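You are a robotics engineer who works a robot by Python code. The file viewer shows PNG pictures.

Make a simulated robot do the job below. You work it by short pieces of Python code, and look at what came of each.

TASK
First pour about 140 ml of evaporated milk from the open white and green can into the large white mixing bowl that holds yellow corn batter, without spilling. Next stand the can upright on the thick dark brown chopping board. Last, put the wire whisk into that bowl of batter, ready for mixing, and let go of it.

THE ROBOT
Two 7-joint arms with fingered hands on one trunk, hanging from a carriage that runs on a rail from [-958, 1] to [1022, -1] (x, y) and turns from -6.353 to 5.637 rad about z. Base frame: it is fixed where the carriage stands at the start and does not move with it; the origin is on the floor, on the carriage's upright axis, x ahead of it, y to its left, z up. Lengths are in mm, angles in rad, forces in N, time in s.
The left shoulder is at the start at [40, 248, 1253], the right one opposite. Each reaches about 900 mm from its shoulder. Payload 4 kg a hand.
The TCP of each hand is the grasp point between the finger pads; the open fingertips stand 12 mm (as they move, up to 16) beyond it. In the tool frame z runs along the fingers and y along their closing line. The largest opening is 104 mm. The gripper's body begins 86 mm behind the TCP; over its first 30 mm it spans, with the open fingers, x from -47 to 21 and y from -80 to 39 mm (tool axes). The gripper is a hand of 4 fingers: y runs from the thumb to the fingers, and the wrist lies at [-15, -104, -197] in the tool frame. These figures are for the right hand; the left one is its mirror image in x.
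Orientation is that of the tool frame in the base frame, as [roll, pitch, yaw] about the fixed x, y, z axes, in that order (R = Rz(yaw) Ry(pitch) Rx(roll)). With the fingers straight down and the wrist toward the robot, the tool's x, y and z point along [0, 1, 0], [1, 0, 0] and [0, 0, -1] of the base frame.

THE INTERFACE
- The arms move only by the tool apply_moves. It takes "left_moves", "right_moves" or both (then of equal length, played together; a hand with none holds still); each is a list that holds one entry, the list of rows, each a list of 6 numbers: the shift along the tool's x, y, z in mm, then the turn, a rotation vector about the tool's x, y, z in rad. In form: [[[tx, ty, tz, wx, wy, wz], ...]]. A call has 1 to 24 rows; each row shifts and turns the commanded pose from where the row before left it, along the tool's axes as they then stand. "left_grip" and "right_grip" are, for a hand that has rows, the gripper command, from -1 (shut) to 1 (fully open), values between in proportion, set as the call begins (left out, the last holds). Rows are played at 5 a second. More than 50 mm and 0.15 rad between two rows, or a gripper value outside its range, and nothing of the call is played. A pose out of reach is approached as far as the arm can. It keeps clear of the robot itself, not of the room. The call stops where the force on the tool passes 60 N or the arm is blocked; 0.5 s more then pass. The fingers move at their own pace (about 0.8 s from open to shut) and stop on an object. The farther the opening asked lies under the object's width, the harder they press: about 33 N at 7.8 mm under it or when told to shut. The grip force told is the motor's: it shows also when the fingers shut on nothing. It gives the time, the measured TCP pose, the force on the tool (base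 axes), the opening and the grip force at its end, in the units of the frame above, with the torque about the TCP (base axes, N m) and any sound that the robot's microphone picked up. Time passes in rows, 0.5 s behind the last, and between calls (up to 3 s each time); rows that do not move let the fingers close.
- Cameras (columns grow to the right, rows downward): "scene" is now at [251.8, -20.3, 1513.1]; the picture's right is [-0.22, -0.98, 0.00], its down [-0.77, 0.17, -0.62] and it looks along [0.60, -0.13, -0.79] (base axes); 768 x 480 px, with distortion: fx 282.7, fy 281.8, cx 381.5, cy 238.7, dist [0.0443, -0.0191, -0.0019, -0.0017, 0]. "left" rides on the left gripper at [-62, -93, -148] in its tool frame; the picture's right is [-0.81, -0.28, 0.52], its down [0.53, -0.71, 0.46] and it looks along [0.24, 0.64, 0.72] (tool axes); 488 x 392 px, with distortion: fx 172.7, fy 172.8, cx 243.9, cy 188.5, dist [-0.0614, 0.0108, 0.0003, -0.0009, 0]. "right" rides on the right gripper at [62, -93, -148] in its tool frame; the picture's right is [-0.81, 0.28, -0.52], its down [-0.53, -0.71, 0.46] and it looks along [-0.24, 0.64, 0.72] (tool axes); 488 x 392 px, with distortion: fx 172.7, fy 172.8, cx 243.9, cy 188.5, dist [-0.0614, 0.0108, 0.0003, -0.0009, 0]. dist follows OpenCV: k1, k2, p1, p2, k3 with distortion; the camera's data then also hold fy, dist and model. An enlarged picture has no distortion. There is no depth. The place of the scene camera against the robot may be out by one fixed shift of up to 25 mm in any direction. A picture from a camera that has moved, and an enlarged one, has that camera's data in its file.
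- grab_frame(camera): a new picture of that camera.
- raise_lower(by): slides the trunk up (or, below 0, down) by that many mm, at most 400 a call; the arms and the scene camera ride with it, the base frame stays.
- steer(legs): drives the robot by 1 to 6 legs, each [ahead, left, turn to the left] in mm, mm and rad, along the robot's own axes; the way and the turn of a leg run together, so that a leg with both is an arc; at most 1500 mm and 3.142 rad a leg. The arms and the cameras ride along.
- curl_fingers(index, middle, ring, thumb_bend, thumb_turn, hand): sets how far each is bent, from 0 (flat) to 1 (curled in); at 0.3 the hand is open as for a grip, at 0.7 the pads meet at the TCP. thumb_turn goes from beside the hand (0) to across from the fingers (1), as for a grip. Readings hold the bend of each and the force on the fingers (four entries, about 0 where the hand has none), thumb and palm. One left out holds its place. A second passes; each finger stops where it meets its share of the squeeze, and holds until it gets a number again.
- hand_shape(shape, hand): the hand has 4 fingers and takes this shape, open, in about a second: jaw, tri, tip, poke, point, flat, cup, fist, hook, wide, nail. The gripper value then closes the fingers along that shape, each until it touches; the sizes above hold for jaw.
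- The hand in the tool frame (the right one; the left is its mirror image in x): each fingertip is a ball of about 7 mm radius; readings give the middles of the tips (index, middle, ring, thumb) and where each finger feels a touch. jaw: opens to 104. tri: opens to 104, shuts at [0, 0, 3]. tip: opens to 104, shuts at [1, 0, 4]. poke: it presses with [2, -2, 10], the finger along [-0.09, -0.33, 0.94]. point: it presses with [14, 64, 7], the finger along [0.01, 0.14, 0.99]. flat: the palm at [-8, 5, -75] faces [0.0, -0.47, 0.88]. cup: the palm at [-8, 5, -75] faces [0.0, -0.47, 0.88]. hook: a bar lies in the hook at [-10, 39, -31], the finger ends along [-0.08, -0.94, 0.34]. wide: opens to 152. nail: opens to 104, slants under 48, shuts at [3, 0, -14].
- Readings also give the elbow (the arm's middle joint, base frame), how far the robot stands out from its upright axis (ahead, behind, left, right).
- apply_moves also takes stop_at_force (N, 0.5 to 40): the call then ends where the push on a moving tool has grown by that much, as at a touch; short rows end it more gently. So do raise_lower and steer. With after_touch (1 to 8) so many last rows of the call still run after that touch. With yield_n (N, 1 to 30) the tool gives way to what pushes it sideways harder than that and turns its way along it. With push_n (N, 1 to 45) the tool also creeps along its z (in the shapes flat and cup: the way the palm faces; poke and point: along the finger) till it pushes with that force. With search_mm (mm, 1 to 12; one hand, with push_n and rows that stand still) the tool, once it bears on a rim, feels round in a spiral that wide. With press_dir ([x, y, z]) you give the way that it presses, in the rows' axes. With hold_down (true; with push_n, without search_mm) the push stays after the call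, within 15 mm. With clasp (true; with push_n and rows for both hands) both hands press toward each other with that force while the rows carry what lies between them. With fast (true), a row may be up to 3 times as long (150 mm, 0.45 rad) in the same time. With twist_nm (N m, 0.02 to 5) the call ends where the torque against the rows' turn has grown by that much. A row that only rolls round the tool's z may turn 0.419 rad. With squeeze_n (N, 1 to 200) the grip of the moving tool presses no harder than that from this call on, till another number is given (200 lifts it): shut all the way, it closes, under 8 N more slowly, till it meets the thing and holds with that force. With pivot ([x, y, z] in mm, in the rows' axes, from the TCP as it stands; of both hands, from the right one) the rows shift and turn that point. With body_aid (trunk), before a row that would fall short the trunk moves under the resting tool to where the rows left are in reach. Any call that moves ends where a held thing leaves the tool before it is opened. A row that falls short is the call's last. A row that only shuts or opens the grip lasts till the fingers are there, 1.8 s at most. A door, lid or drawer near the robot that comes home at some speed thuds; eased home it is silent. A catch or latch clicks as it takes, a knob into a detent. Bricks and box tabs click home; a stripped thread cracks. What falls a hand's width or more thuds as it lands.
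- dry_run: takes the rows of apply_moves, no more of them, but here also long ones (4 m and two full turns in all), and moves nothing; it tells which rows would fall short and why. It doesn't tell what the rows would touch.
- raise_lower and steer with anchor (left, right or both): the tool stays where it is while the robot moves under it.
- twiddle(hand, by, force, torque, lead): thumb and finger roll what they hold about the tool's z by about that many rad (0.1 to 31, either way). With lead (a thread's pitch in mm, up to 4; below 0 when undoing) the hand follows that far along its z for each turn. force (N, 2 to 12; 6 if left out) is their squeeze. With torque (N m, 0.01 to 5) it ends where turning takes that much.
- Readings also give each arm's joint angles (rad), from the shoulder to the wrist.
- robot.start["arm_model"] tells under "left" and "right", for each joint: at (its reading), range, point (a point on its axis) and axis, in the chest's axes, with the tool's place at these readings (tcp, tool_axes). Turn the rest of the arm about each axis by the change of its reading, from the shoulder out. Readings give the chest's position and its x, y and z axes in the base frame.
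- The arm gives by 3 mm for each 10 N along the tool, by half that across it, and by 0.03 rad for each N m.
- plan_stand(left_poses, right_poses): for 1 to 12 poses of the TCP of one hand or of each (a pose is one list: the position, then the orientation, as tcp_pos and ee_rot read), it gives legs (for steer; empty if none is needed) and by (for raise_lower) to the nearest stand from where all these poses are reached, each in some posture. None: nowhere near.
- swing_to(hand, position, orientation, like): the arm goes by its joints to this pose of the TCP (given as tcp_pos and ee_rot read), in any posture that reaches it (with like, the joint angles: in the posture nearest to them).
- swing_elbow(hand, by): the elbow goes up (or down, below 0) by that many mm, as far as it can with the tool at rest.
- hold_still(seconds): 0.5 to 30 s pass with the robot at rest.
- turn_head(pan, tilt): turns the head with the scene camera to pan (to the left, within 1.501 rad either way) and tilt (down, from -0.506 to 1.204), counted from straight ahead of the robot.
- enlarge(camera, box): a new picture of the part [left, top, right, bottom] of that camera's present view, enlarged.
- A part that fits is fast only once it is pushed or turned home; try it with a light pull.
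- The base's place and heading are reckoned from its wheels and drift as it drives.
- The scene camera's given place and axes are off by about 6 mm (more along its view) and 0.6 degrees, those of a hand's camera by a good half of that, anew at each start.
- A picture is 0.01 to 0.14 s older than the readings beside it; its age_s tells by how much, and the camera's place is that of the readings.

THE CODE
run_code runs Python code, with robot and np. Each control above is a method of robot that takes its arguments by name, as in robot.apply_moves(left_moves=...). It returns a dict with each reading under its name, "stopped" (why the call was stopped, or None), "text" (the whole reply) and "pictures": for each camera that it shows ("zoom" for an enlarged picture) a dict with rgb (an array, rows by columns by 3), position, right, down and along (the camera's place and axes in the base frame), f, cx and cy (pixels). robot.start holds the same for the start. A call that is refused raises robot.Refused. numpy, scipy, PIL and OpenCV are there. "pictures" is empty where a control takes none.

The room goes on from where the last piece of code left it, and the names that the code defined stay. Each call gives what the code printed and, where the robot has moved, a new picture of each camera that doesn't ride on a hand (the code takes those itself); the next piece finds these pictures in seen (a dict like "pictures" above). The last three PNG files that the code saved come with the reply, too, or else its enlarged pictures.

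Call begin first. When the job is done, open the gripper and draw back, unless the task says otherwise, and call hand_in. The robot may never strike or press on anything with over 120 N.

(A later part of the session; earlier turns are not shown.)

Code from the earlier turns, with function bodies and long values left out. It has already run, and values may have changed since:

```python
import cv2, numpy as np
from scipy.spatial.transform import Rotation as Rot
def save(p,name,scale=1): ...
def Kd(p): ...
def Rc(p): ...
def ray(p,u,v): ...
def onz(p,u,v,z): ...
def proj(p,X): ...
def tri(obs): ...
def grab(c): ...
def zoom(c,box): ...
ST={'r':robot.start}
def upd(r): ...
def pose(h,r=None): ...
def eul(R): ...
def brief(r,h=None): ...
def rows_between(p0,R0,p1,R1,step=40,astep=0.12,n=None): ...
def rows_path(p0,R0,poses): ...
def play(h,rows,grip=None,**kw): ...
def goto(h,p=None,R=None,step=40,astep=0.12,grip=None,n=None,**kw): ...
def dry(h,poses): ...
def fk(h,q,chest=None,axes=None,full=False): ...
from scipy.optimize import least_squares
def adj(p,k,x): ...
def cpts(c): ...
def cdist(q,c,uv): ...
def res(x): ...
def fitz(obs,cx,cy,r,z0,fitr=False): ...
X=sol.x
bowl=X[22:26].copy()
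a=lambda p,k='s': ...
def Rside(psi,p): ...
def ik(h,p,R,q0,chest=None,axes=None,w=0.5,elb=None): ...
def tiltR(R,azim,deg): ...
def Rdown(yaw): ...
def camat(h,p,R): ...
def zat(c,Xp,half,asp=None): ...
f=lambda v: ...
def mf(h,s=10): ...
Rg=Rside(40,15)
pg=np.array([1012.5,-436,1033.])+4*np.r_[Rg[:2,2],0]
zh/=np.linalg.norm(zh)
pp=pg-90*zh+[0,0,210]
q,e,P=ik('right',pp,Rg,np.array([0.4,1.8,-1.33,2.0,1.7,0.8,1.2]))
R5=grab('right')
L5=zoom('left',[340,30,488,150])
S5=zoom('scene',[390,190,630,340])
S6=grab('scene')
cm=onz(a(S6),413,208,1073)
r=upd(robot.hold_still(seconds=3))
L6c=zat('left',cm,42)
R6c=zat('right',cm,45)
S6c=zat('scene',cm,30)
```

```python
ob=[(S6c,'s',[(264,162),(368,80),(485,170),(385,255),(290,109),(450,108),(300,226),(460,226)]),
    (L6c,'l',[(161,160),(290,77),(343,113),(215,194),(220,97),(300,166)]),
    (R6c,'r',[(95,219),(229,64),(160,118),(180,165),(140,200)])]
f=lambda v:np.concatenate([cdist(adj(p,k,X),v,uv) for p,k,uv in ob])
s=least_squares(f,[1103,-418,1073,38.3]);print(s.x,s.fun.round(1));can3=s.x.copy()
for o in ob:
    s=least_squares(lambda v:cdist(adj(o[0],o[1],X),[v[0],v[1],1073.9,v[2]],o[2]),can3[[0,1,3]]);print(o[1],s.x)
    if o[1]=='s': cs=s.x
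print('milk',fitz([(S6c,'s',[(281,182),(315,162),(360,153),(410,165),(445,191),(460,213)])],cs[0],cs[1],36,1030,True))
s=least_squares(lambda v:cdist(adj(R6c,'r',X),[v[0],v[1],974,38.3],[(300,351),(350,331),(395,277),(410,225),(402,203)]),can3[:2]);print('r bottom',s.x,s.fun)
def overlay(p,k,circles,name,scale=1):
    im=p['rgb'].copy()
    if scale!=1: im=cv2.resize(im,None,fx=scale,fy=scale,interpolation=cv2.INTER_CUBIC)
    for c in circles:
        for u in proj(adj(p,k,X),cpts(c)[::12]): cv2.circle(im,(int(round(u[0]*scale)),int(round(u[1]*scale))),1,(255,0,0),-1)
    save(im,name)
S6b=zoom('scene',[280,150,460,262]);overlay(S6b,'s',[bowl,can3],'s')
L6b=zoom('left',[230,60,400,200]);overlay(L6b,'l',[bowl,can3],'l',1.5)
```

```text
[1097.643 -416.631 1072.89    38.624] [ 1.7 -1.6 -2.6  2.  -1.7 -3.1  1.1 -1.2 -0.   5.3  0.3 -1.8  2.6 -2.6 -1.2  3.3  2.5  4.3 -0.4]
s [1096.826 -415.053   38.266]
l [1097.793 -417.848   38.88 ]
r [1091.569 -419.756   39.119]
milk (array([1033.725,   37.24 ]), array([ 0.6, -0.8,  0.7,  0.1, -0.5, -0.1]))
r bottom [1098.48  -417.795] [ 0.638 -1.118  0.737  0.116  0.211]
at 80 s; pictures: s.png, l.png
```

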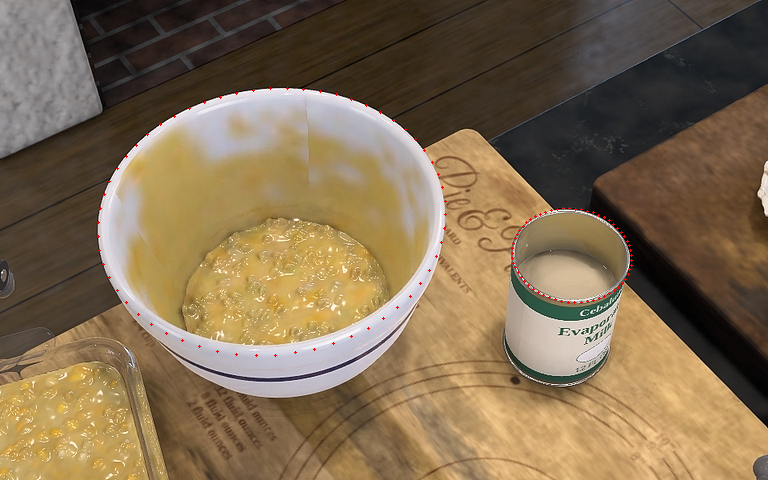

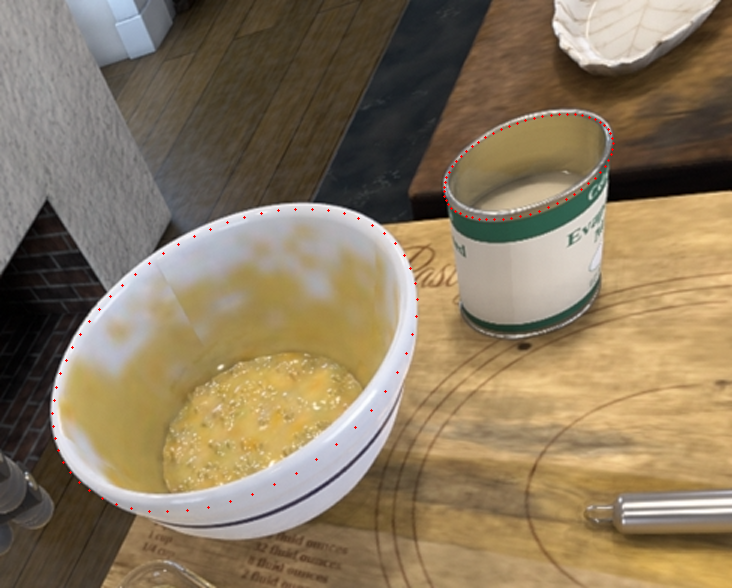

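```python
cxy=np.array([1097.8,-417.2,1033.]);pg=cxy+4*zh
r=goto('right',pg-65*zh+[0,0,1],Rg,step=12,stop_at_force=5);brief(r,'right')
R7=grab('right');overlay(R7,'r',[can3,[can3[0],can3[1],974,38.3]],'r',2)
S7=zoom('scene',[360,170,540,282]);overlay(S7,'s',[can3],'s')
```

```text
t 84.3 stopped None base [514.4, -1.9, -0.004] chest [517.7, -1.7, 1453.6]
  right [1051.7, -456.7, 1033.7] [3.139, -1.306, 0.702] F [0.1, -1.0, -0.2] T [0.0, -0.01, -0.02] w 104.0 ff 0.0 
     q [0.447, 1.267, -1.339, 1.499, 1.71, 0.696, 1.098] elb [616.3, -549.7, 1346.9]
at 84 s; pictures: scene, r.png, s.png
```

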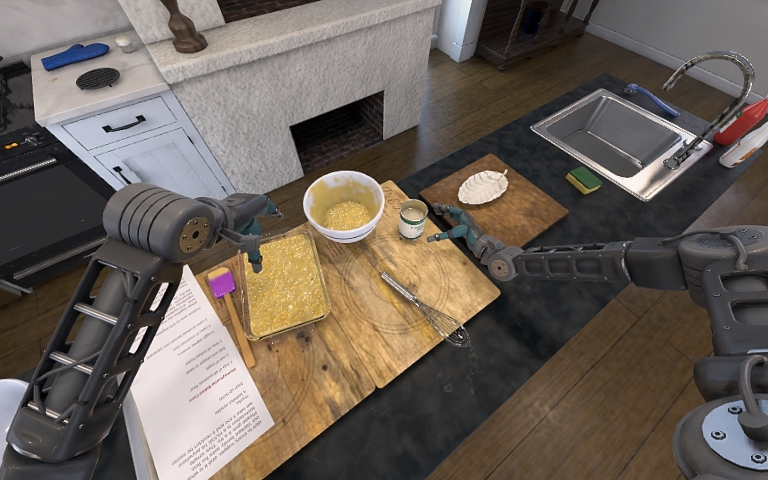

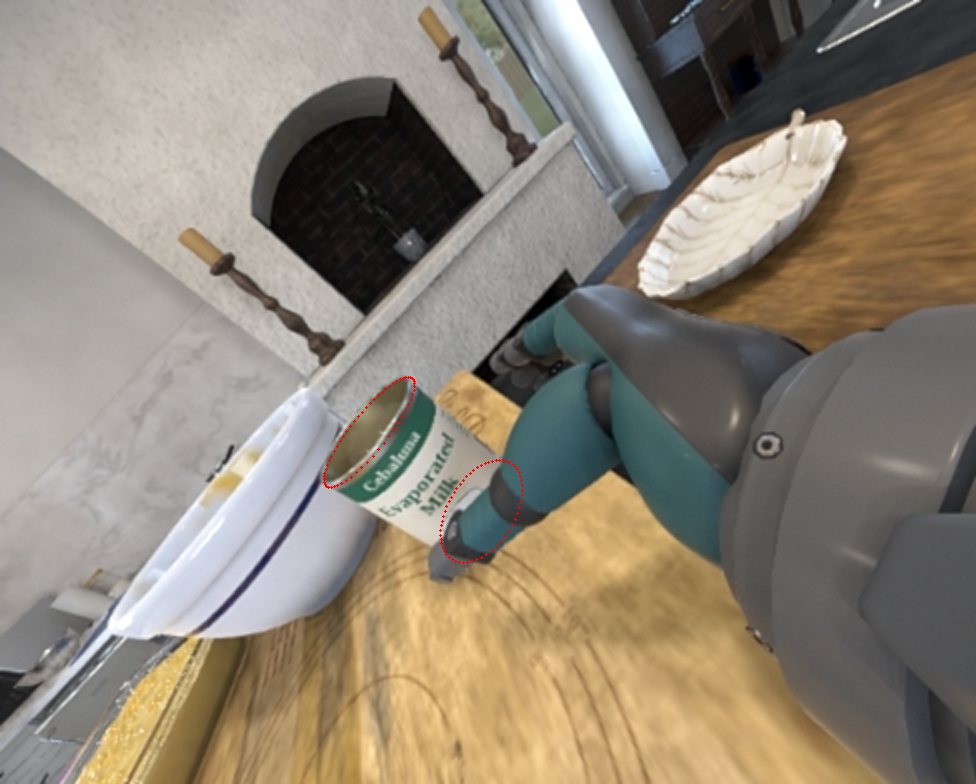

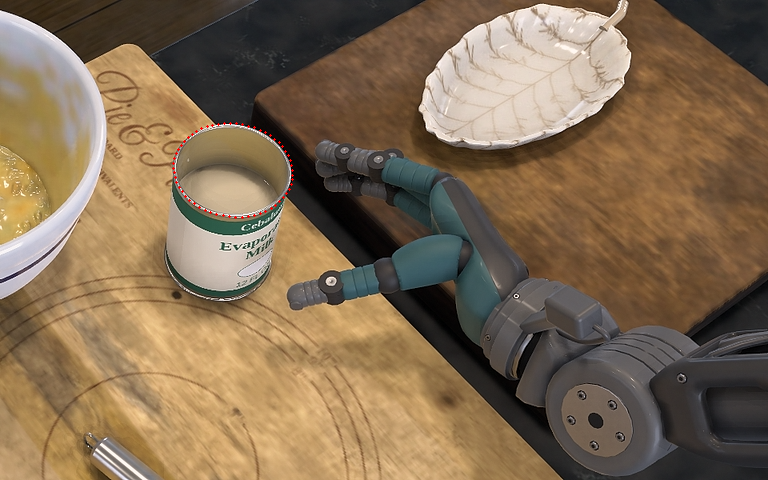

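```python
r=goto('right',pg,Rg,step=8,stop_at_force=3);brief(r,'right');print(r['right_finger forces'])
R7=grab('right');overlay(R7,'r',[can3],'r',2)
S7=zoom('scene',[370,180,480,250]);overlay(S7,'s',[can3],'s')
```

```text
t 87.4 stopped None base [514.4, -1.9, -0.004] chest [517.7, -1.7, 1453.6]
  right [1100.7, -415.4, 1033.3] [-3.14, -1.31, 0.69] F [0.6, -0.3, 0.4] T [-0.03, -0.03, -0.01] w 104.0 ff 0.1 
     q [0.497, 1.14, -1.286, 1.457, 1.833, 0.62, 0.922] elb [640.4, -531.3, 1309.8]
[0.1, 0.0, 0.1, 0.0, 0.1, 0.1]
at 87 s; pictures: scene, r.png, s.png
```

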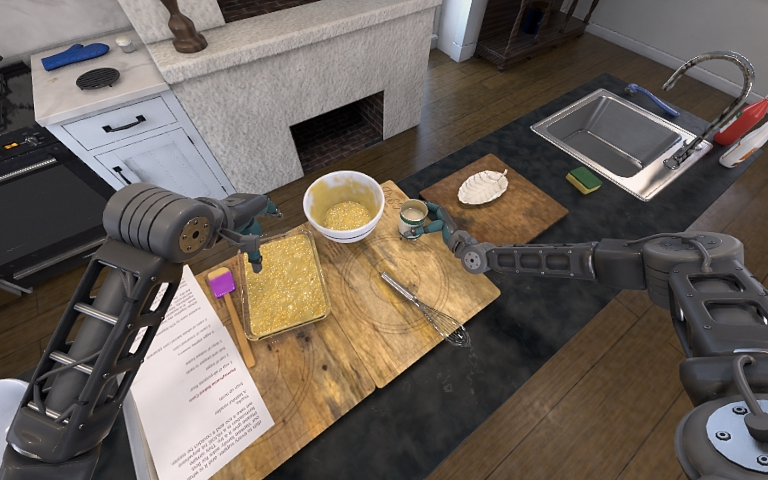

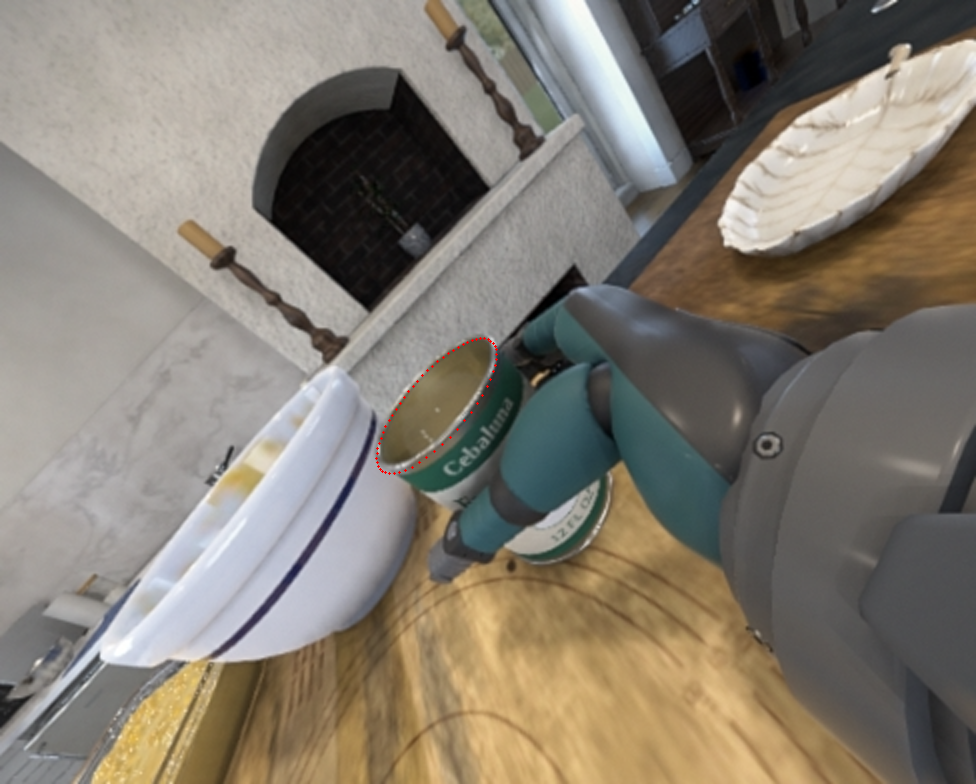

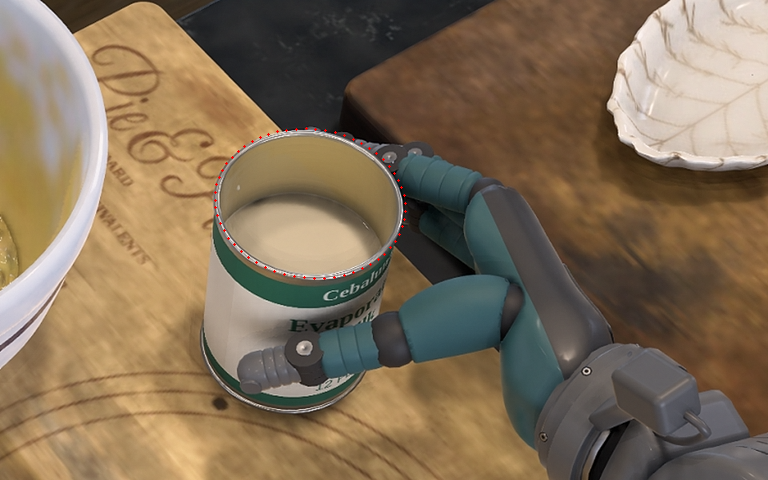

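```python
Z6=[[0.]*6]
def fing(r,h='right'):
    print({k:r[k] for k in r if k.startswith(h) and any(s in k for s in ['finger','bend','touch','width','mean'])})
r=play('right',Z6*10,grip=-1,squeeze_n=6);brief(r,'right');fing(r)
r=play('right',Z6*6,grip=-1,squeeze_n=18);brief(r,'right');fing(r)
R8=grab('right');overlay(R8,'r',[can3],'r',2)
S8=zoom('scene',[370,180,480,250]);overlay(S8,'s',[can3],'s')
L8=zat('left',cxy,45);overlay(L8,'l',[can3],'l',1.5)
```

```text
t 90.8 stopped None base [514.4, -1.9, -0.004] chest [517.7, -1.7, 1453.6]
  right [1100.5, -415.3, 1033.3] [3.137, -1.308, 0.697] F [-0.2, -0.3, 0.5] T [-0.01, -0.02, -0.01] w 69.0 ff 6.3 
     q [0.497, 1.14, -1.286, 1.457, 1.831, 0.62, 0.922] elb [640.4, -531.3, 1309.8]
{'right_mean force': [-0.12, 0.17, 0.04], 'right_width': 69.0, 'right_finger_force': 6.3, 'right_bend': [0.46, 0.46, 0.46, 0.42, 0.99], 'right_finger forces': [2.1, 1.5, 1.2, 0.0, 5.0, 0.0], 'right_fingertips': [[5.7, 37.8, 4.5], [-10.7, 38.5, 3.4], [-27.8, 38.7, -0.6], [-0.2, -44.3, 2.5]], 'right_touch': [[5.4, 32.7, 4.2], [-10.5, 32.4, 4.5], [-29.2, 33.4, -0.2], [0.1, -38.7, 2.9]]}
t 92.0 stopped None base [514.4, -1.9, -0.004] chest [517.7, -1.7, 1453.6]
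  right [1100.6, -415.2, 1033.3] [3.126, -1.305, 0.709] F [0.2, 0.4, -0.4] T [-0.1, -0.05, 0.01] w 68.0 ff 18.2 
     q [0.497, 1.14, -1.286, 1.456, 1.831, 0.621, 0.92] elb [640.4, -531.3, 1309.8]
{'right_mean force': [0.01, 0.43, 0.02], 'right_width': 68.0, 'right_finger_force': 18.2, 'right_bend': [0.46, 0.46, 0.46, 0.42, 0.99], 'right_finger forces': [9.3, 4.7, 3.0, 0.0, 17.0, 0.0], 'right_fingertips': [[5.6, 37.0, 4.0], [-12.6, 37.8, 4.6], [-27.9, 38.6, 0.1], [0.8, -43.5, 2.4]], 'right_touch': [[5.5, 32.8, 4.3], [-12.3, 31.9, 4.5], [-28.2, 33.3, 0.2], [1.2, -38.7, 2.3]]}
at 92 s; pictures: scene, r.png, s.png, l.png
```

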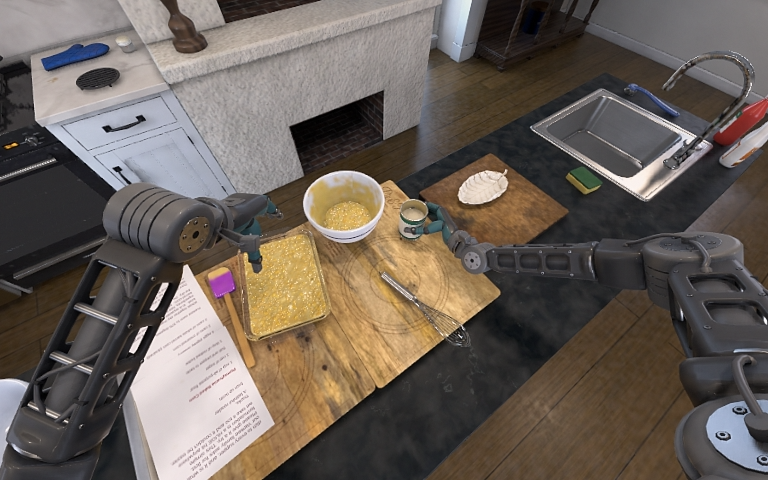

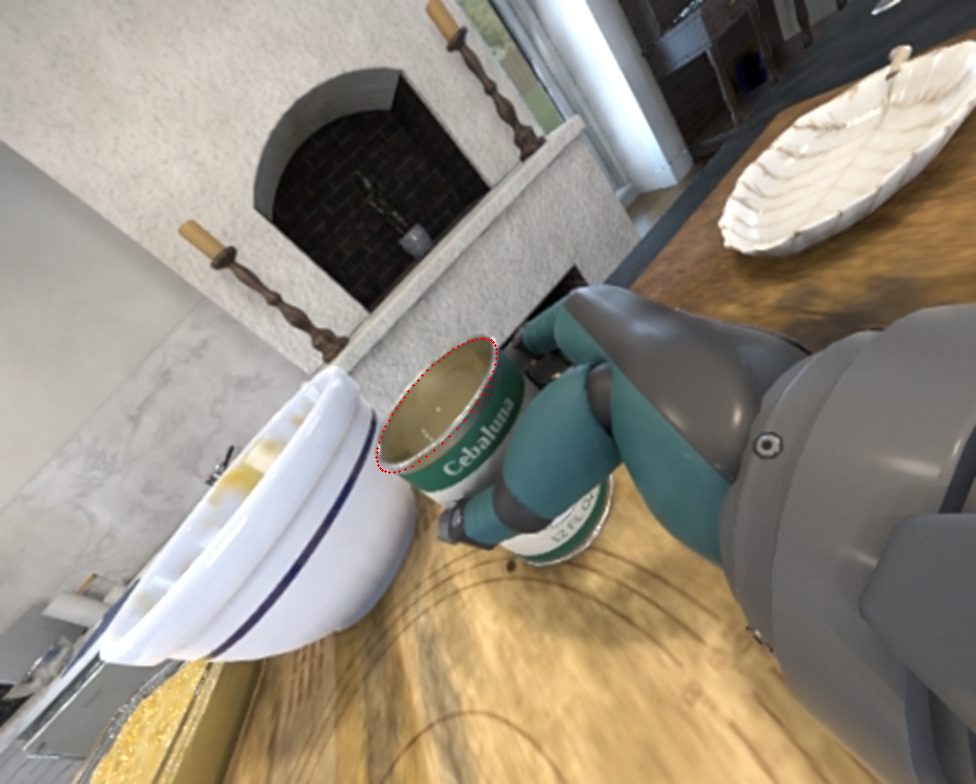

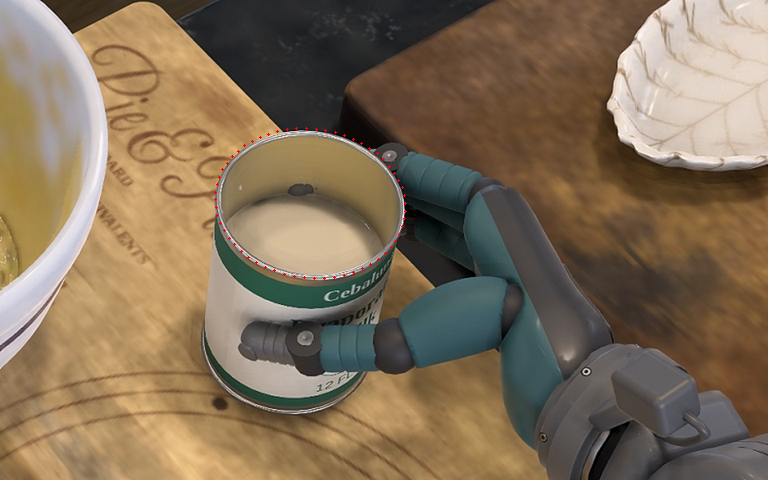

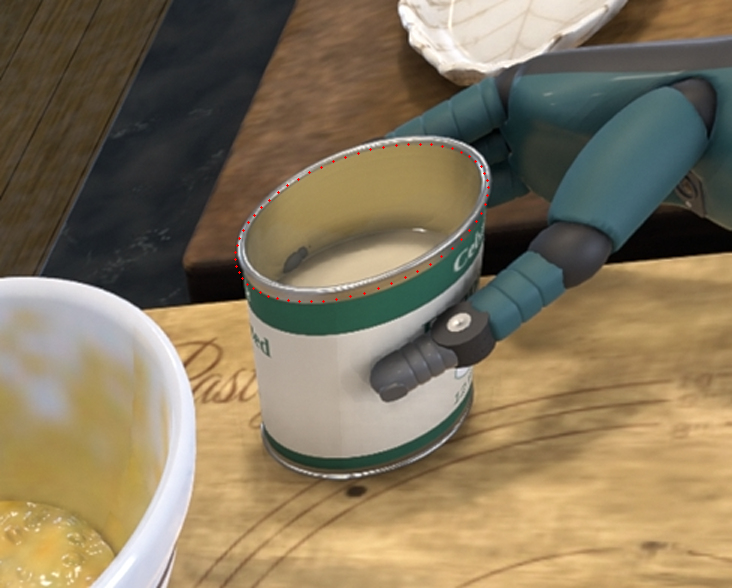

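```python
pG,RG=pose('right')
can_top_tool=RG.T@(np.array([1097.8,-417.0,1073.5])-pG); can_ax_tool=RG.T@np.array([0,0,1.]);print(can_top_tool,can_ax_tool)
R8c=zoom('right',[175,160,325,290])
def smooth(h,p1,R1=None,n=10,**kw):
    p0,R0=pose(h);R1=R0 if R1 is None else R1;p1=np.array(p1,float)
    rv=Rot.from_matrix(R0.T@R1).as_rotvec();ps=[]
    for i in range(1,n+1):
        t=i/n;s=t*t*(3-2*t);ps.append((p0+(p1-p0)*s,R0@Rot.from_rotvec(rv*s).as_matrix()))
    return play(h,rows_path(p0,R0,ps),**kw)
r=smooth('right',pG+[0,0,30],RG,n=8);brief(r,'right');fing(r)
mf('right',2)
W0=[mf('right',20) for i in range(2)];print(W0)
R9c=zoom('right',[175,160,325,290])
save(np.hstack([R8c['rgb'],R9c['rgb']]),'r')
S9=zoom('scene',[370,170,480,240]);save(S9,'s')
```

```text
[ 37.922  -0.242 -13.746] [ 0.965  0.004 -0.263]
t 93.9 stopped None base [514.4, -1.9, -0.004] chest [517.6, -1.7, 1453.6]
  right [1099.7, -415.1, 1063.1] [3.139, -1.309, 0.696] F [-0.1, -0.2, -2.9] T [0.0, 0.0, -0.02] w 68.0 ff 17.9 
     q [0.504, 1.21, -1.26, 1.557, 1.913, 0.597, 0.846] elb [634.6, -541.5, 1331.4]
{'right_width': 68.0, 'right_finger_force': 17.9, 'right_bend': [0.46, 0.46, 0.46, 0.42, 0.99], 'right_finger forces': [9.2, 4.9, 2.9, 0.0, 16.8, 0.0], 'right_fingertips': [[5.6, 37.0, 4.0], [-12.6, 37.8, 4.6], [-27.9, 38.6, 0.1], [0.8, -43.5, 2.4]], 'right_touch': [[5.2, 33.1, 4.0], [-12.0, 33.1, 3.2], [-28.2, 32.8, 0.3], [0.1, -38.8, 2.0]]}
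[array([ 0.07,  0.02, -2.95]), array([ 0.  , -0.01, -3.01])]
at 136 s; pictures: scene, r.png, s.png
```

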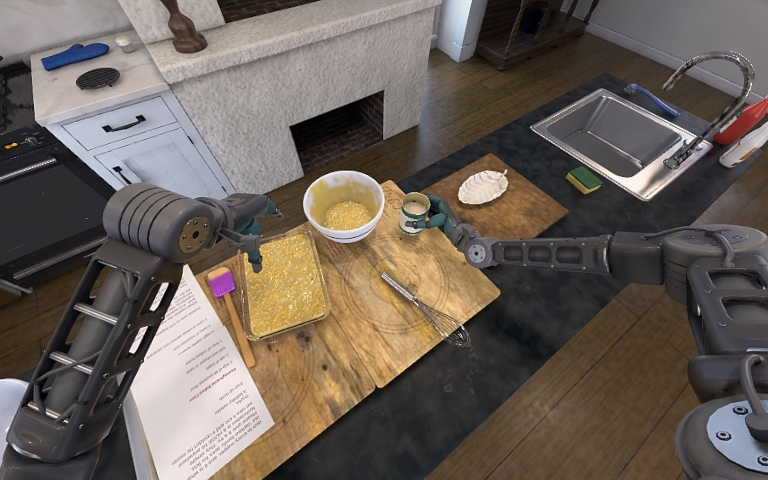

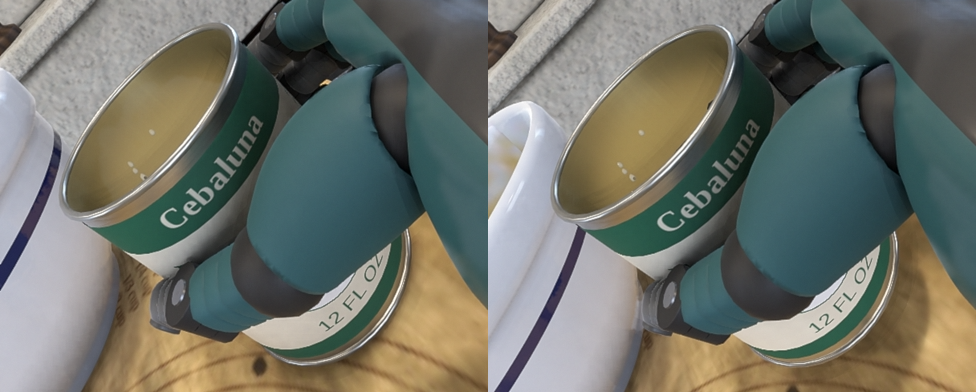

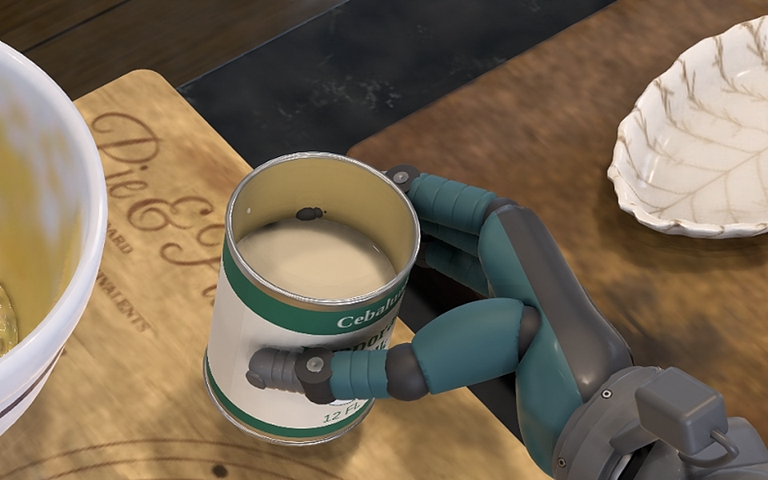

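```python
def vol(deg,r=36.,H=98.,head=0):
    t=np.radians(deg);x=np.linspace(-r,r,801);w=2*np.sqrt(np.maximum(r*r-x*x,0))
    h=np.clip(H-(r-x)*np.tan(t)+head/np.cos(t),0,H);return np.trapezoid(w*h,x)/1000 if hasattr(np,'trapezoid') else np.trapz(w*h,x)/1000
print([(d,round(vol(d)),round(vol(d,head=2))) for d in range(42,74,2)])
az=93;dP=np.array([np.cos(np.radians(az)),np.sin(np.radians(az)),0])
can_top_tool=np.array([37.6,-1.5,-13.7])
lip_tool=can_top_tool+RG.T@(37.5*dP)
def canpts():
    e1=np.cross(can_ax_tool,[0,1,0]);e1/=np.linalg.norm(e1);e2=np.cross(can_ax_tool,e1)
    return [(can_top_tool-can_ax_tool*h+38*(np.cos(t)*e1+np.sin(t)*e2),0) for h in np.linspace(0,100,11) for t in np.linspace(0,6.283,24)]
HAND=[((0,-44,2),9),((0,-50,-25),13),((3,-42,-50),15),((5,-30,-75),20),((-28,38,0),8),((-33,50,-35),12),((-35,38,-70),12),((-35,20,-90),12),((-35,-10,-90),12),((-30,-40,-100),17),((-15,-55,-128),42),((-15,-80,-165),45),((-15,-104,-197),70),((62,-93,-148),32)]
rim=cpts([bowl[0],bowl[1],1097,105.5])[::4]
wall=np.vstack([cpts([bowl[0],bowl[1],z,rr])[::4] for z,rr in [(1097,105.5),(1080,103),(1060,97),(1040,91)]])
def clear(p,R):
    out=[]
    for S in (canpts(),HAND):
        P=np.array([p+R@np.array(c) for c,_ in S]);rr=np.array([q for _,q in S])
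        out.append((np.linalg.norm(P[:,None]-wall[None],axis=2).min(1)-rr-5).min().round())
    return out
def pourpose(deg,along,z):
    R=tiltR(RG,az,deg);lip=np.r_[bowl[:2],z]+along*dP;return lip-R@lip_tool,R
for deg in (0,15,30,40,45,50,55,60,66,70):
    print(deg,[(z,clear(*pourpose(deg,5,z))) for z in (1130,1145,1160,1175,1190,1215)])
```

```text
[(42, 267, 278), (44, 257, 269), (46, 247, 259), (48, 236, 248), (50, 224, 237), (52, 211, 225), (54, 197, 211), (56, 182, 196), (58, 167, 181), (60, 152, 166), (62, 137, 151), (64, 123, 137), (66, 109, 122), (68, 96, 109), (70, 84, 96), (72, 72, 83)]
0 [(1130, [np.float64(16.0), np.float64(-9.0)]), (1145, [np.float64(16.0), np.float64(-11.0)]), (1160, [np.float64(22.0), np.float64(-9.0)]), (1175, [np.float64(25.0), np.float64(1.0)]), (1190, [np.float64(29.0), np.float64(15.0)]), (1215, [np.float64(34.0), np.float64(39.0)])]
15 [(1130, [np.float64(1.0), np.float64(-12.0)]), (1145, [np.float64(4.0), np.float64(-2.0)]), (1160, [np.float64(5.0), np.float64(13.0)]), (1175, [np.float64(7.0), np.float64(26.0)]), (1190, [np.float64(15.0), np.float64(39.0)]), (1215, [np.float64(37.0), np.float64(62.0)])]
30 [(1130, [np.float64(-0.0), np.float64(4.0)]), (1145, [np.float64(-1.0), np.float64(16.0)]), (1160, [np.float64(3.0), np.float64(30.0)]), (1175, [np.float64(14.0), np.float64(45.0)]), (1190, [np.float64(27.0), np.float64(59.0)]), (1215, [np.float64(48.0), np.float64(84.0)])]
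40 [(1130, [np.float64(-2.0), np.float64(17.0)]), (1145, [np.float64(-1.0), np.float64(31.0)]), (1160, [np.float64(9.0), np.float64(46.0)]), (1175, [np.float64(21.0), np.float64(61.0)]), (1190, [np.float64(33.0), np.float64(74.0)]), (1215, [np.float64(53.0), np.float64(95.0)])]
45 [(1130, [np.float64(-1.0), np.float64(25.0)]), (1145, [np.float64(2.0), np.float64(40.0)]), (1160, [np.float64(13.0), np.float64(53.0)]), (1175, [np.float64(24.0), np.float64(64.0)]), (1190, [np.float64(35.0), np.float64(75.0)]), (1215, [np.float64(56.0), np.float64(97.0)])]
50 [(1130, [np.float64(-2.0), np.float64(33.0)]), (1145, [np.float64(6.0), np.float64(45.0)]), (1160, [np.float64(16.0), np.float64(54.0)]), (1175, [np.float64(26.0), np.float64(65.0)]), (1190, [np.float64(38.0), np.float64(77.0)]), (1215, [np.float64(58.0), np.float64(99.0)])]
55 [(1130, [np.float64(-1.0), np.float64(38.0)]), (1145, [np.float64(8.0), np.float64(46.0)]), (1160, [np.float64(18.0), np.float64(56.0)]), (1175, [np.float64(29.0), np.float64(67.0)]), (1190, [np.float64(41.0), np.float64(80.0)]), (1215, [np.float64(62.0), np.float64(102.0)])]
60 [(1130, [np.float64(2.0), np.float64(39.0)]), (1145, [np.float64(11.0), np.float64(48.0)]), (1160, [np.float64(21.0), np.float64(58.0)]), (1175, [np.float64(32.0), np.float64(69.0)]), (1190, [np.float64(44.0), np.float64(82.0)]), (1215, [np.float64(67.0), np.float64(104.0)])]
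66 [(1130, [np.float64(5.0), np.float64(41.0)]), (1145, [np.float64(14.0), np.float64(50.0)]), (1160, [np.float64(24.0), np.float64(60.0)]), (1175, [np.float64(37.0), np.float64(72.0)]), (1190, [np.float64(50.0), np.float64(85.0)]), (1215, [np.float64(74.0), np.float64(107.0)])]
70 [(1130, [np.float64(7.0), np.float64(42.0)]), (1145, [np.float64(16.0), np.float64(51.0)]), (1160, [np.float64(28.0), np.float64(62.0)]), (1175, [np.float64(42.0), np.float64(74.0)]), (1190, [np.float64(56.0), np.float64(87.0)]), (1215, [np.float64(80.0), np.float64(110.0)])]
at 136 s; pictures: none, as the robot has not moved
```

```python
def lipz(deg): return float(np.interp(deg,[0,15,30,42,55,66,72],[1230,1205,1183,1166,1156,1149,1146]))
def PP(deg): return pourpose(deg,8,lipz(deg))
print([(d,[float(c) for c in clear(*PP(d))]) for d in (0,10,20,30,42,50,55,60,66,70)])
p0,_=PP(0);print(p0)
pc,_=pose('right')
dry('right',[(np.r_[pc[:2],p0[2]],RG),PP(0),PP(20),PP(42),PP(55),PP(70)])
r=smooth('right',np.r_[pc[:2],p0[2]],RG,n=14);brief(r,'right')
r=smooth('right',p0,RG,n=20);brief(r,'right');fing(r)
L9=zoom('left',[200,30,400,200]);save(L9,'l',1.5)
S9=zoom('scene',[280,120,480,250]);save(S9,'s')
```

```text
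[(0, [45.0, 55.0]), (10, [33.0, 56.0]), (20, [27.0, 53.0]), (30, [22.0, 53.0]), (42, [17.0, 56.0]), (50, [17.0, 55.0]), (55, [17.0, 54.0]), (60, [18.0, 54.0]), (66, [19.0, 53.0]), (70, [20.0, 54.0])]
[1224.782 -295.776 1190.128]
every row is in reach
right fingertips at the last pose, as now bent (base frame): [[1253.0, -313.0, 1195.0], [1251.0, -331.0, 1192.0], [1246.0, -346.0, 1191.0], [1202.0, -299.0, 1133.0]]
t 139.0 stopped None base [514.4, -1.9, -0.004] chest [517.5, -1.6, 1453.6]
  right [1100.2, -416.0, 1189.8] [3.142, -1.308, 0.69] F [0.6, 0.2, -2.1] T [-0.02, 0.0, 0.02] w 66.6 ff 17.7 
     q [0.59, 1.463, -1.169, 1.878, 2.3, 0.508, 0.548] elb [602.9, -571.2, 1407.5]
t 143.2 stopped None base [514.4, -1.9, -0.004] chest [517.6, -1.6, 1454.0]
  right [1224.0, -295.7, 1190.6] [3.125, -1.303, 0.71] F [0.8, 0.4, -3.3] T [0.03, -0.02, -0.02] w 66.6 ff 18.1 
     q [0.894, 1.0, -1.286, 1.614, 2.731, 0.567, 0.014] elb [717.5, -508.2, 1333.9]
{'right_width': 66.6, 'right_finger_force': 18.1, 'right_bend': [0.47, 0.46, 0.46, 0.43, 0.99], 'right_finger forces': [8.4, 5.2, 3.1, 0.0, 16.9, 0.1], 'right_fingertips': [[6.6, 36.4, 3.6], [-12.2, 37.3, 5.1], [-27.6, 37.9, 0.0], [0.0, -43.8, 2.8]], 'right_touch': [[4.5, 32.9, 3.3], [-12.2, 33.4, 4.5], [-27.7, 33.0, 0.9], [-0.7, -38.4, 2.7]]}
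at 143 s; pictures: scene, l.png, s.png
```

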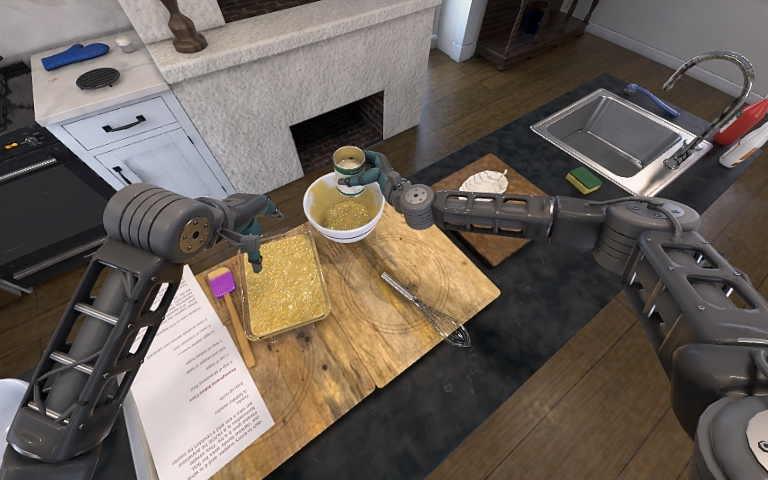

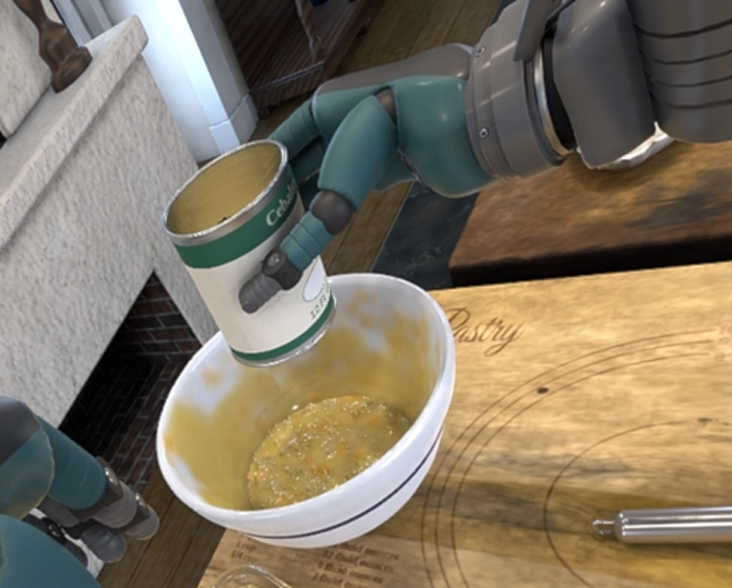

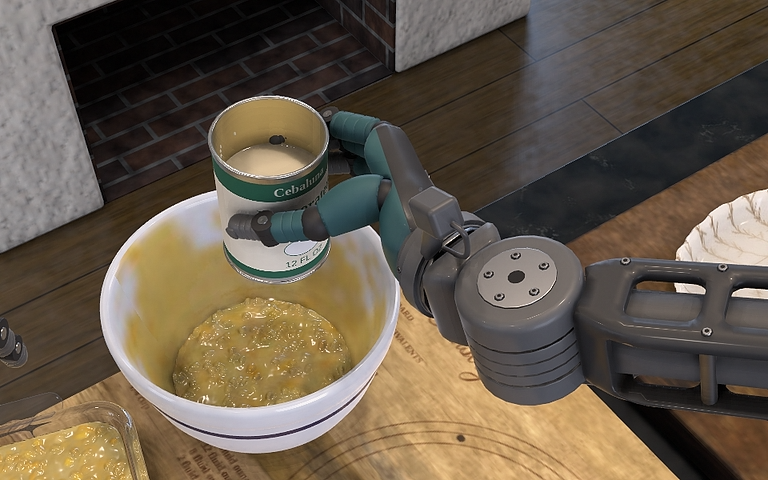

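```python
r=upd(robot.swing_elbow(hand='right',by=40));brief(r,'right')
def tilt(d0,d1,n,**kw):
    p,R=pose('right');ps=[]
    for i in range(1,n+1):
        t=i/n;s=t*t*(3-2*t)*0.6+0.4*t;ps.append(PP(d0+(d1-d0)*s))
    return play('right',rows_path(p,R,ps),**kw)
def cantilt():
    p,R=pose('right');ax=R@can_ax_tool;return round(float(np.degrees(np.arccos(ax[2]))),2),(p+R@lip_tool).round(1)
r=tilt(0,38,24);brief(r,'right');print(cantilt())
mf('right',1);W1=mf('right',20);print(W1);fing(ST['r'])
def look():
    global La,Sa,Ra
    La=zoom('left',[225,70,365,190]);Sa=zoom('scene',[290,145,440,245]);Ra=zoom('right',[175,160,325,290])
    p,R=pose('right');e1=np.cross(can_ax_tool,[0,1,0]);e1/=np.linalg.norm(e1);e2=np.cross(can_ax_tool,e1)
    P=np.array([p+R@(can_top_tool+38*(np.cos(t)*e1+np.sin(t)*e2)) for t in np.linspace(0,6.283,24)])
    for z,k,n,sc in ((La,'l','l',1.5),(Sa,'s','s',1)):
        im=cv2.resize(z['rgb'],None,fx=sc,fy=sc,interpolation=cv2.INTER_CUBIC)
        for u in proj(adj(z,k,X),P): cv2.circle(im,(int(round(u[0]*sc)),int(round(u[1]*sc))),1,(255,0,0),-1)
        save(im,n)
    save(np.hstack([R9c['rgb'],Ra['rgb']]),'r')
look()
```

```text
t 144.4 stopped None base [514.4, -1.9, -0.004] chest [517.4, -1.6, 1453.7]
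  right [1224.3, -295.1, 1189.9] [3.125, -1.303, 0.71] F [0.0, -0.8, -3.0] T [0.04, -0.02, 0.0] w 66.6 ff 17.7 
     q [1.18, 1.016, -1.665, 1.616, 2.688, 0.628, 0.244] elb [735.2, -510.9, 1375.6]
t 149.6 stopped None base [514.4, -1.9, -0.004] chest [517.2, -0.2, 1453.5]
  right [1226.9, -312.0, 1163.6] [2.422, -0.722, 1.347] F [0.3, -1.1, -2.8] T [0.06, 0.03, 0.01] w 67.3 ff 17.8 
     q [1.281, 0.965, -1.84, 1.588, 2.663, 0.81, -0.291] elb [752.6, -499.8, 1386.8]
(38.01, array([1220. , -258.7, 1172.3]))
[ 0.04  0.   -2.89]
{'right_mean force': [0.04, 0.0, -2.89], 'right_width': 67.3, 'right_finger_force': 18.1, 'right_bend': [0.47, 0.46, 0.46, 0.43, 0.99], 'right_finger forces': [8.7, 5.4, 2.5, 0.0, 18.4, 0.0], 'right_fingertips': [[6.6, 36.4, 3.6], [-11.0, 38.3, 3.3], [-27.6, 37.9, 0.0], [0.2, -44.2, 2.6]], 'right_touch': [[6.0, 33.1, 3.1], [-11.6, 32.7, 4.3], [-28.0, 32.6, -0.2], [0.5, -38.1, 2.6]]}
at 171 s; pictures: scene, l.png, s.png, r.png
```

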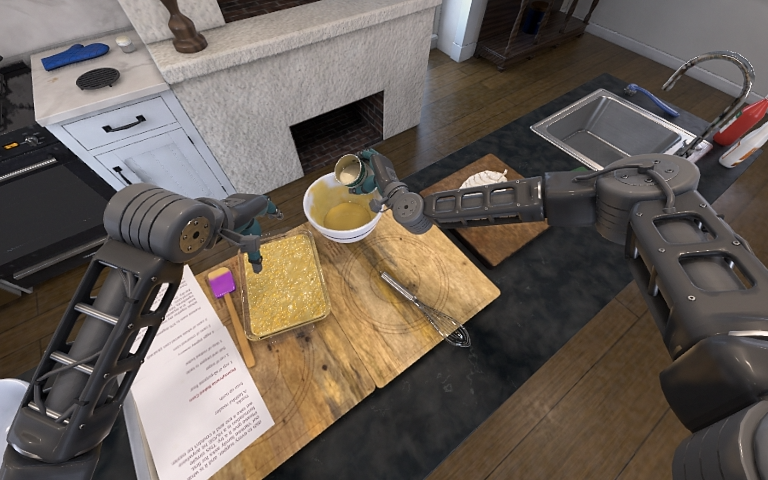

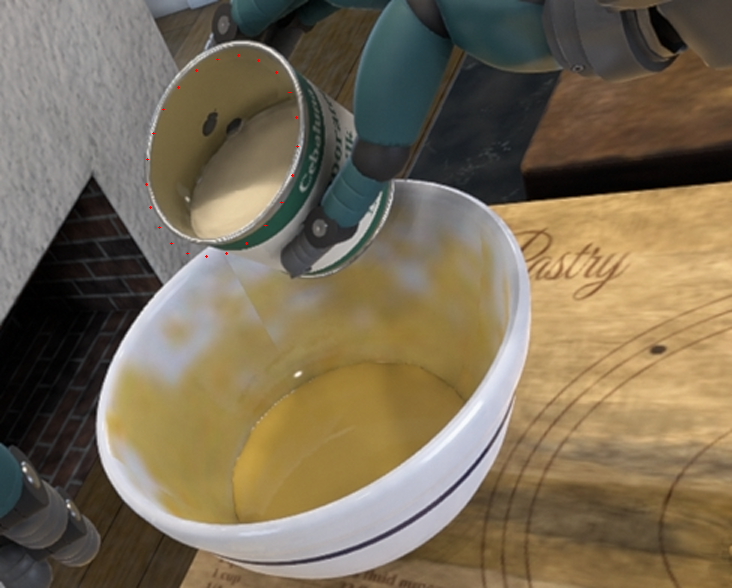

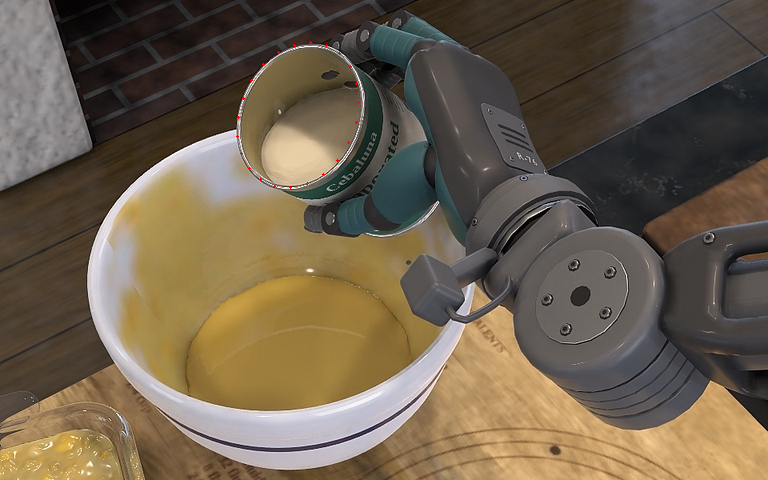

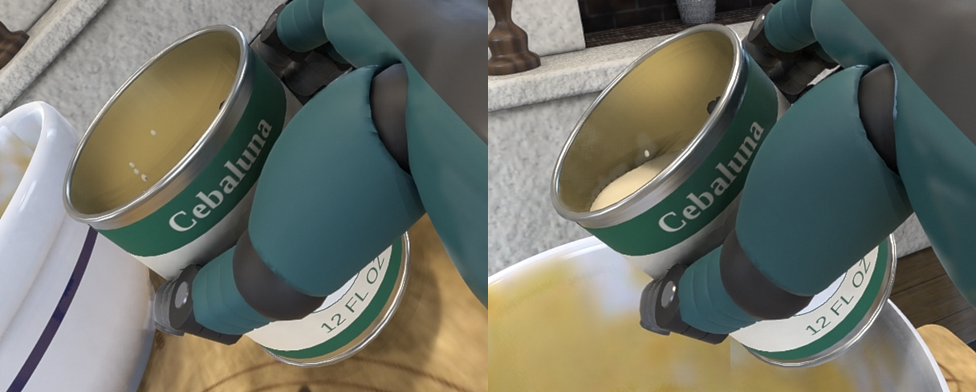

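```python
print([mf('right',30) for i in range(2)])
print('batter',fitz([(Sa,'s',[(187,365),(215,305),(300,275),(370,292),(408,340)])],bowl[0],bowl[1],65,1010,True))
print('batter',fitz([(La,'l',[(233/1.5,480/1.5),(270/1.5,405/1.5),(370/1.5,362/1.5),(440/1.5,378/1.5)])],bowl[0],bowl[1],65,1010,True))
print('batter before',fitz([(S6b,'s',[(183,305),(205,255),(280,219),(350,238),(388,285)])],bowl[0],bowl[1],65,1010,True))
save(zoom('scene',[270,150,510,300]),'s');save(grab('left'),'l',2)
save(zoom('left',[245,70,320,130]),'l2',1.5)
```

```text
[array([-0.04, -0.03, -2.97]), array([ 0.01,  0.  , -2.92])]
batter (array([1001.879,   69.987]), array([-0.2,  2.2, -1.3, -0.8, -0.1]))
batter (array([1009.578,   67.974]), array([-0.3,  0.9, -0.8,  0.3]))
batter before (array([1002.759,   72.057]), array([ 0.4,  0.6,  1.5, -2.7,  0.2]))
at 231 s; pictures: scene, s.png, l.png, l2.png
```

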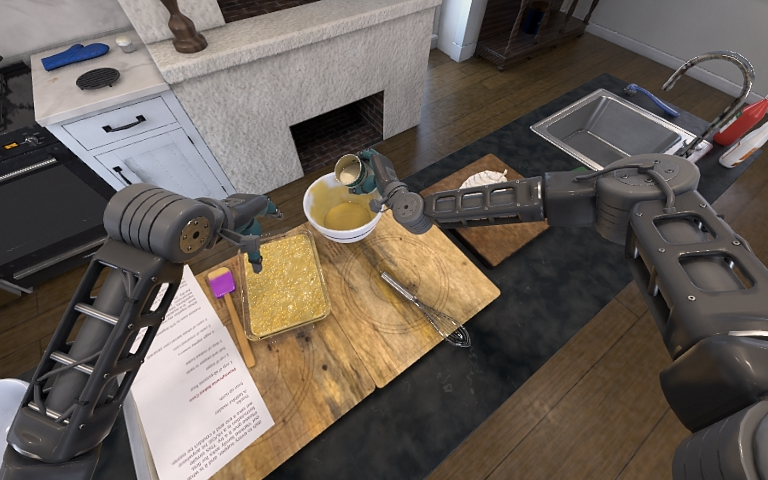

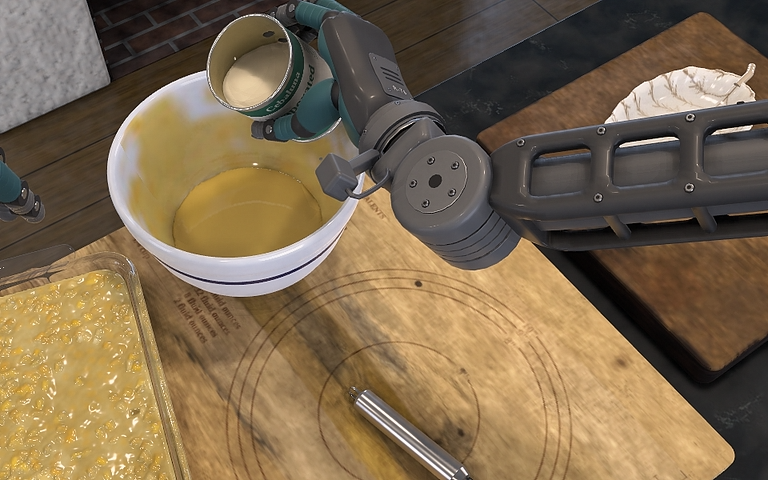

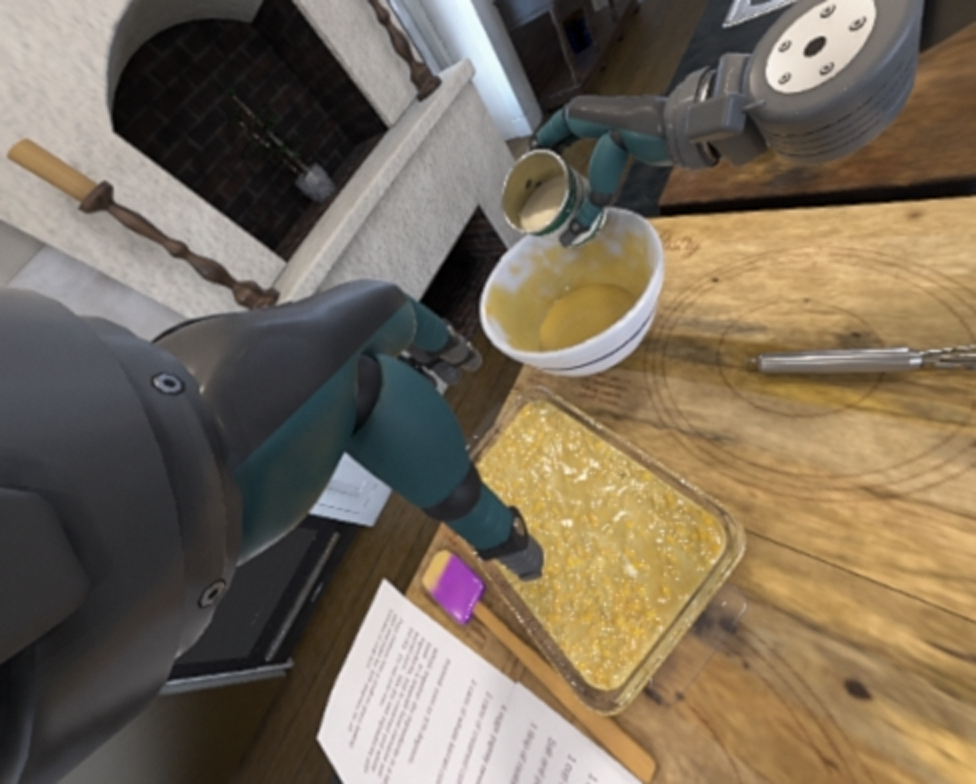

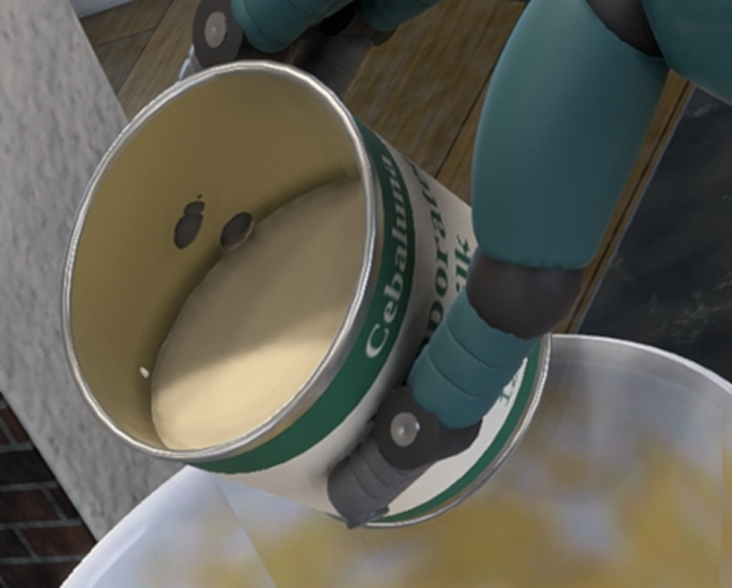

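```python
r=tilt(38,56,24);print(cantilt())
save(zoom('left',[225,70,365,190]),'l0',1.5)
for i in range(3): print(mf('right',2))
W2=mf('right',15);print(W2,cantilt());fing(ST['r'])
La=zoom('left',[225,70,365,190]);Sa=zoom('scene',[290,145,440,245]);save(La,'l',1.5);save(Sa,'s')
```

```text
(55.62, array([1218.9, -259.4, 1155. ]))
[ 0.06  0.06 -2.77]
[-0.13  0.01 -2.84]
[ 0.11 -0.03 -2.73]
[ 0.01 -0.03 -2.71] (55.62, array([1218.6, -259.5, 1155.3]))
{'right_mean force': [0.01, -0.03, -2.71], 'right_width': 67.2, 'right_finger_force': 18.2, 'right_bend': [0.47, 0.47, 0.47, 0.43, 0.99], 'right_finger forces': [8.5, 5.4, 2.3, 0.0, 18.5, 0.0], 'right_fingertips': [[6.6, 36.4, 3.6], [-11.0, 38.3, 3.3], [-27.6, 37.9, 0.0], [1.7, -43.8, 3.2]], 'right_touch': [[6.5, 32.8, 1.6], [-10.7, 32.7, 3.9], [-28.0, 32.9, 0.3], [0.0, -39.1, 2.7]]}
at 257 s; pictures: scene, l0.png, l.png, s.png
```

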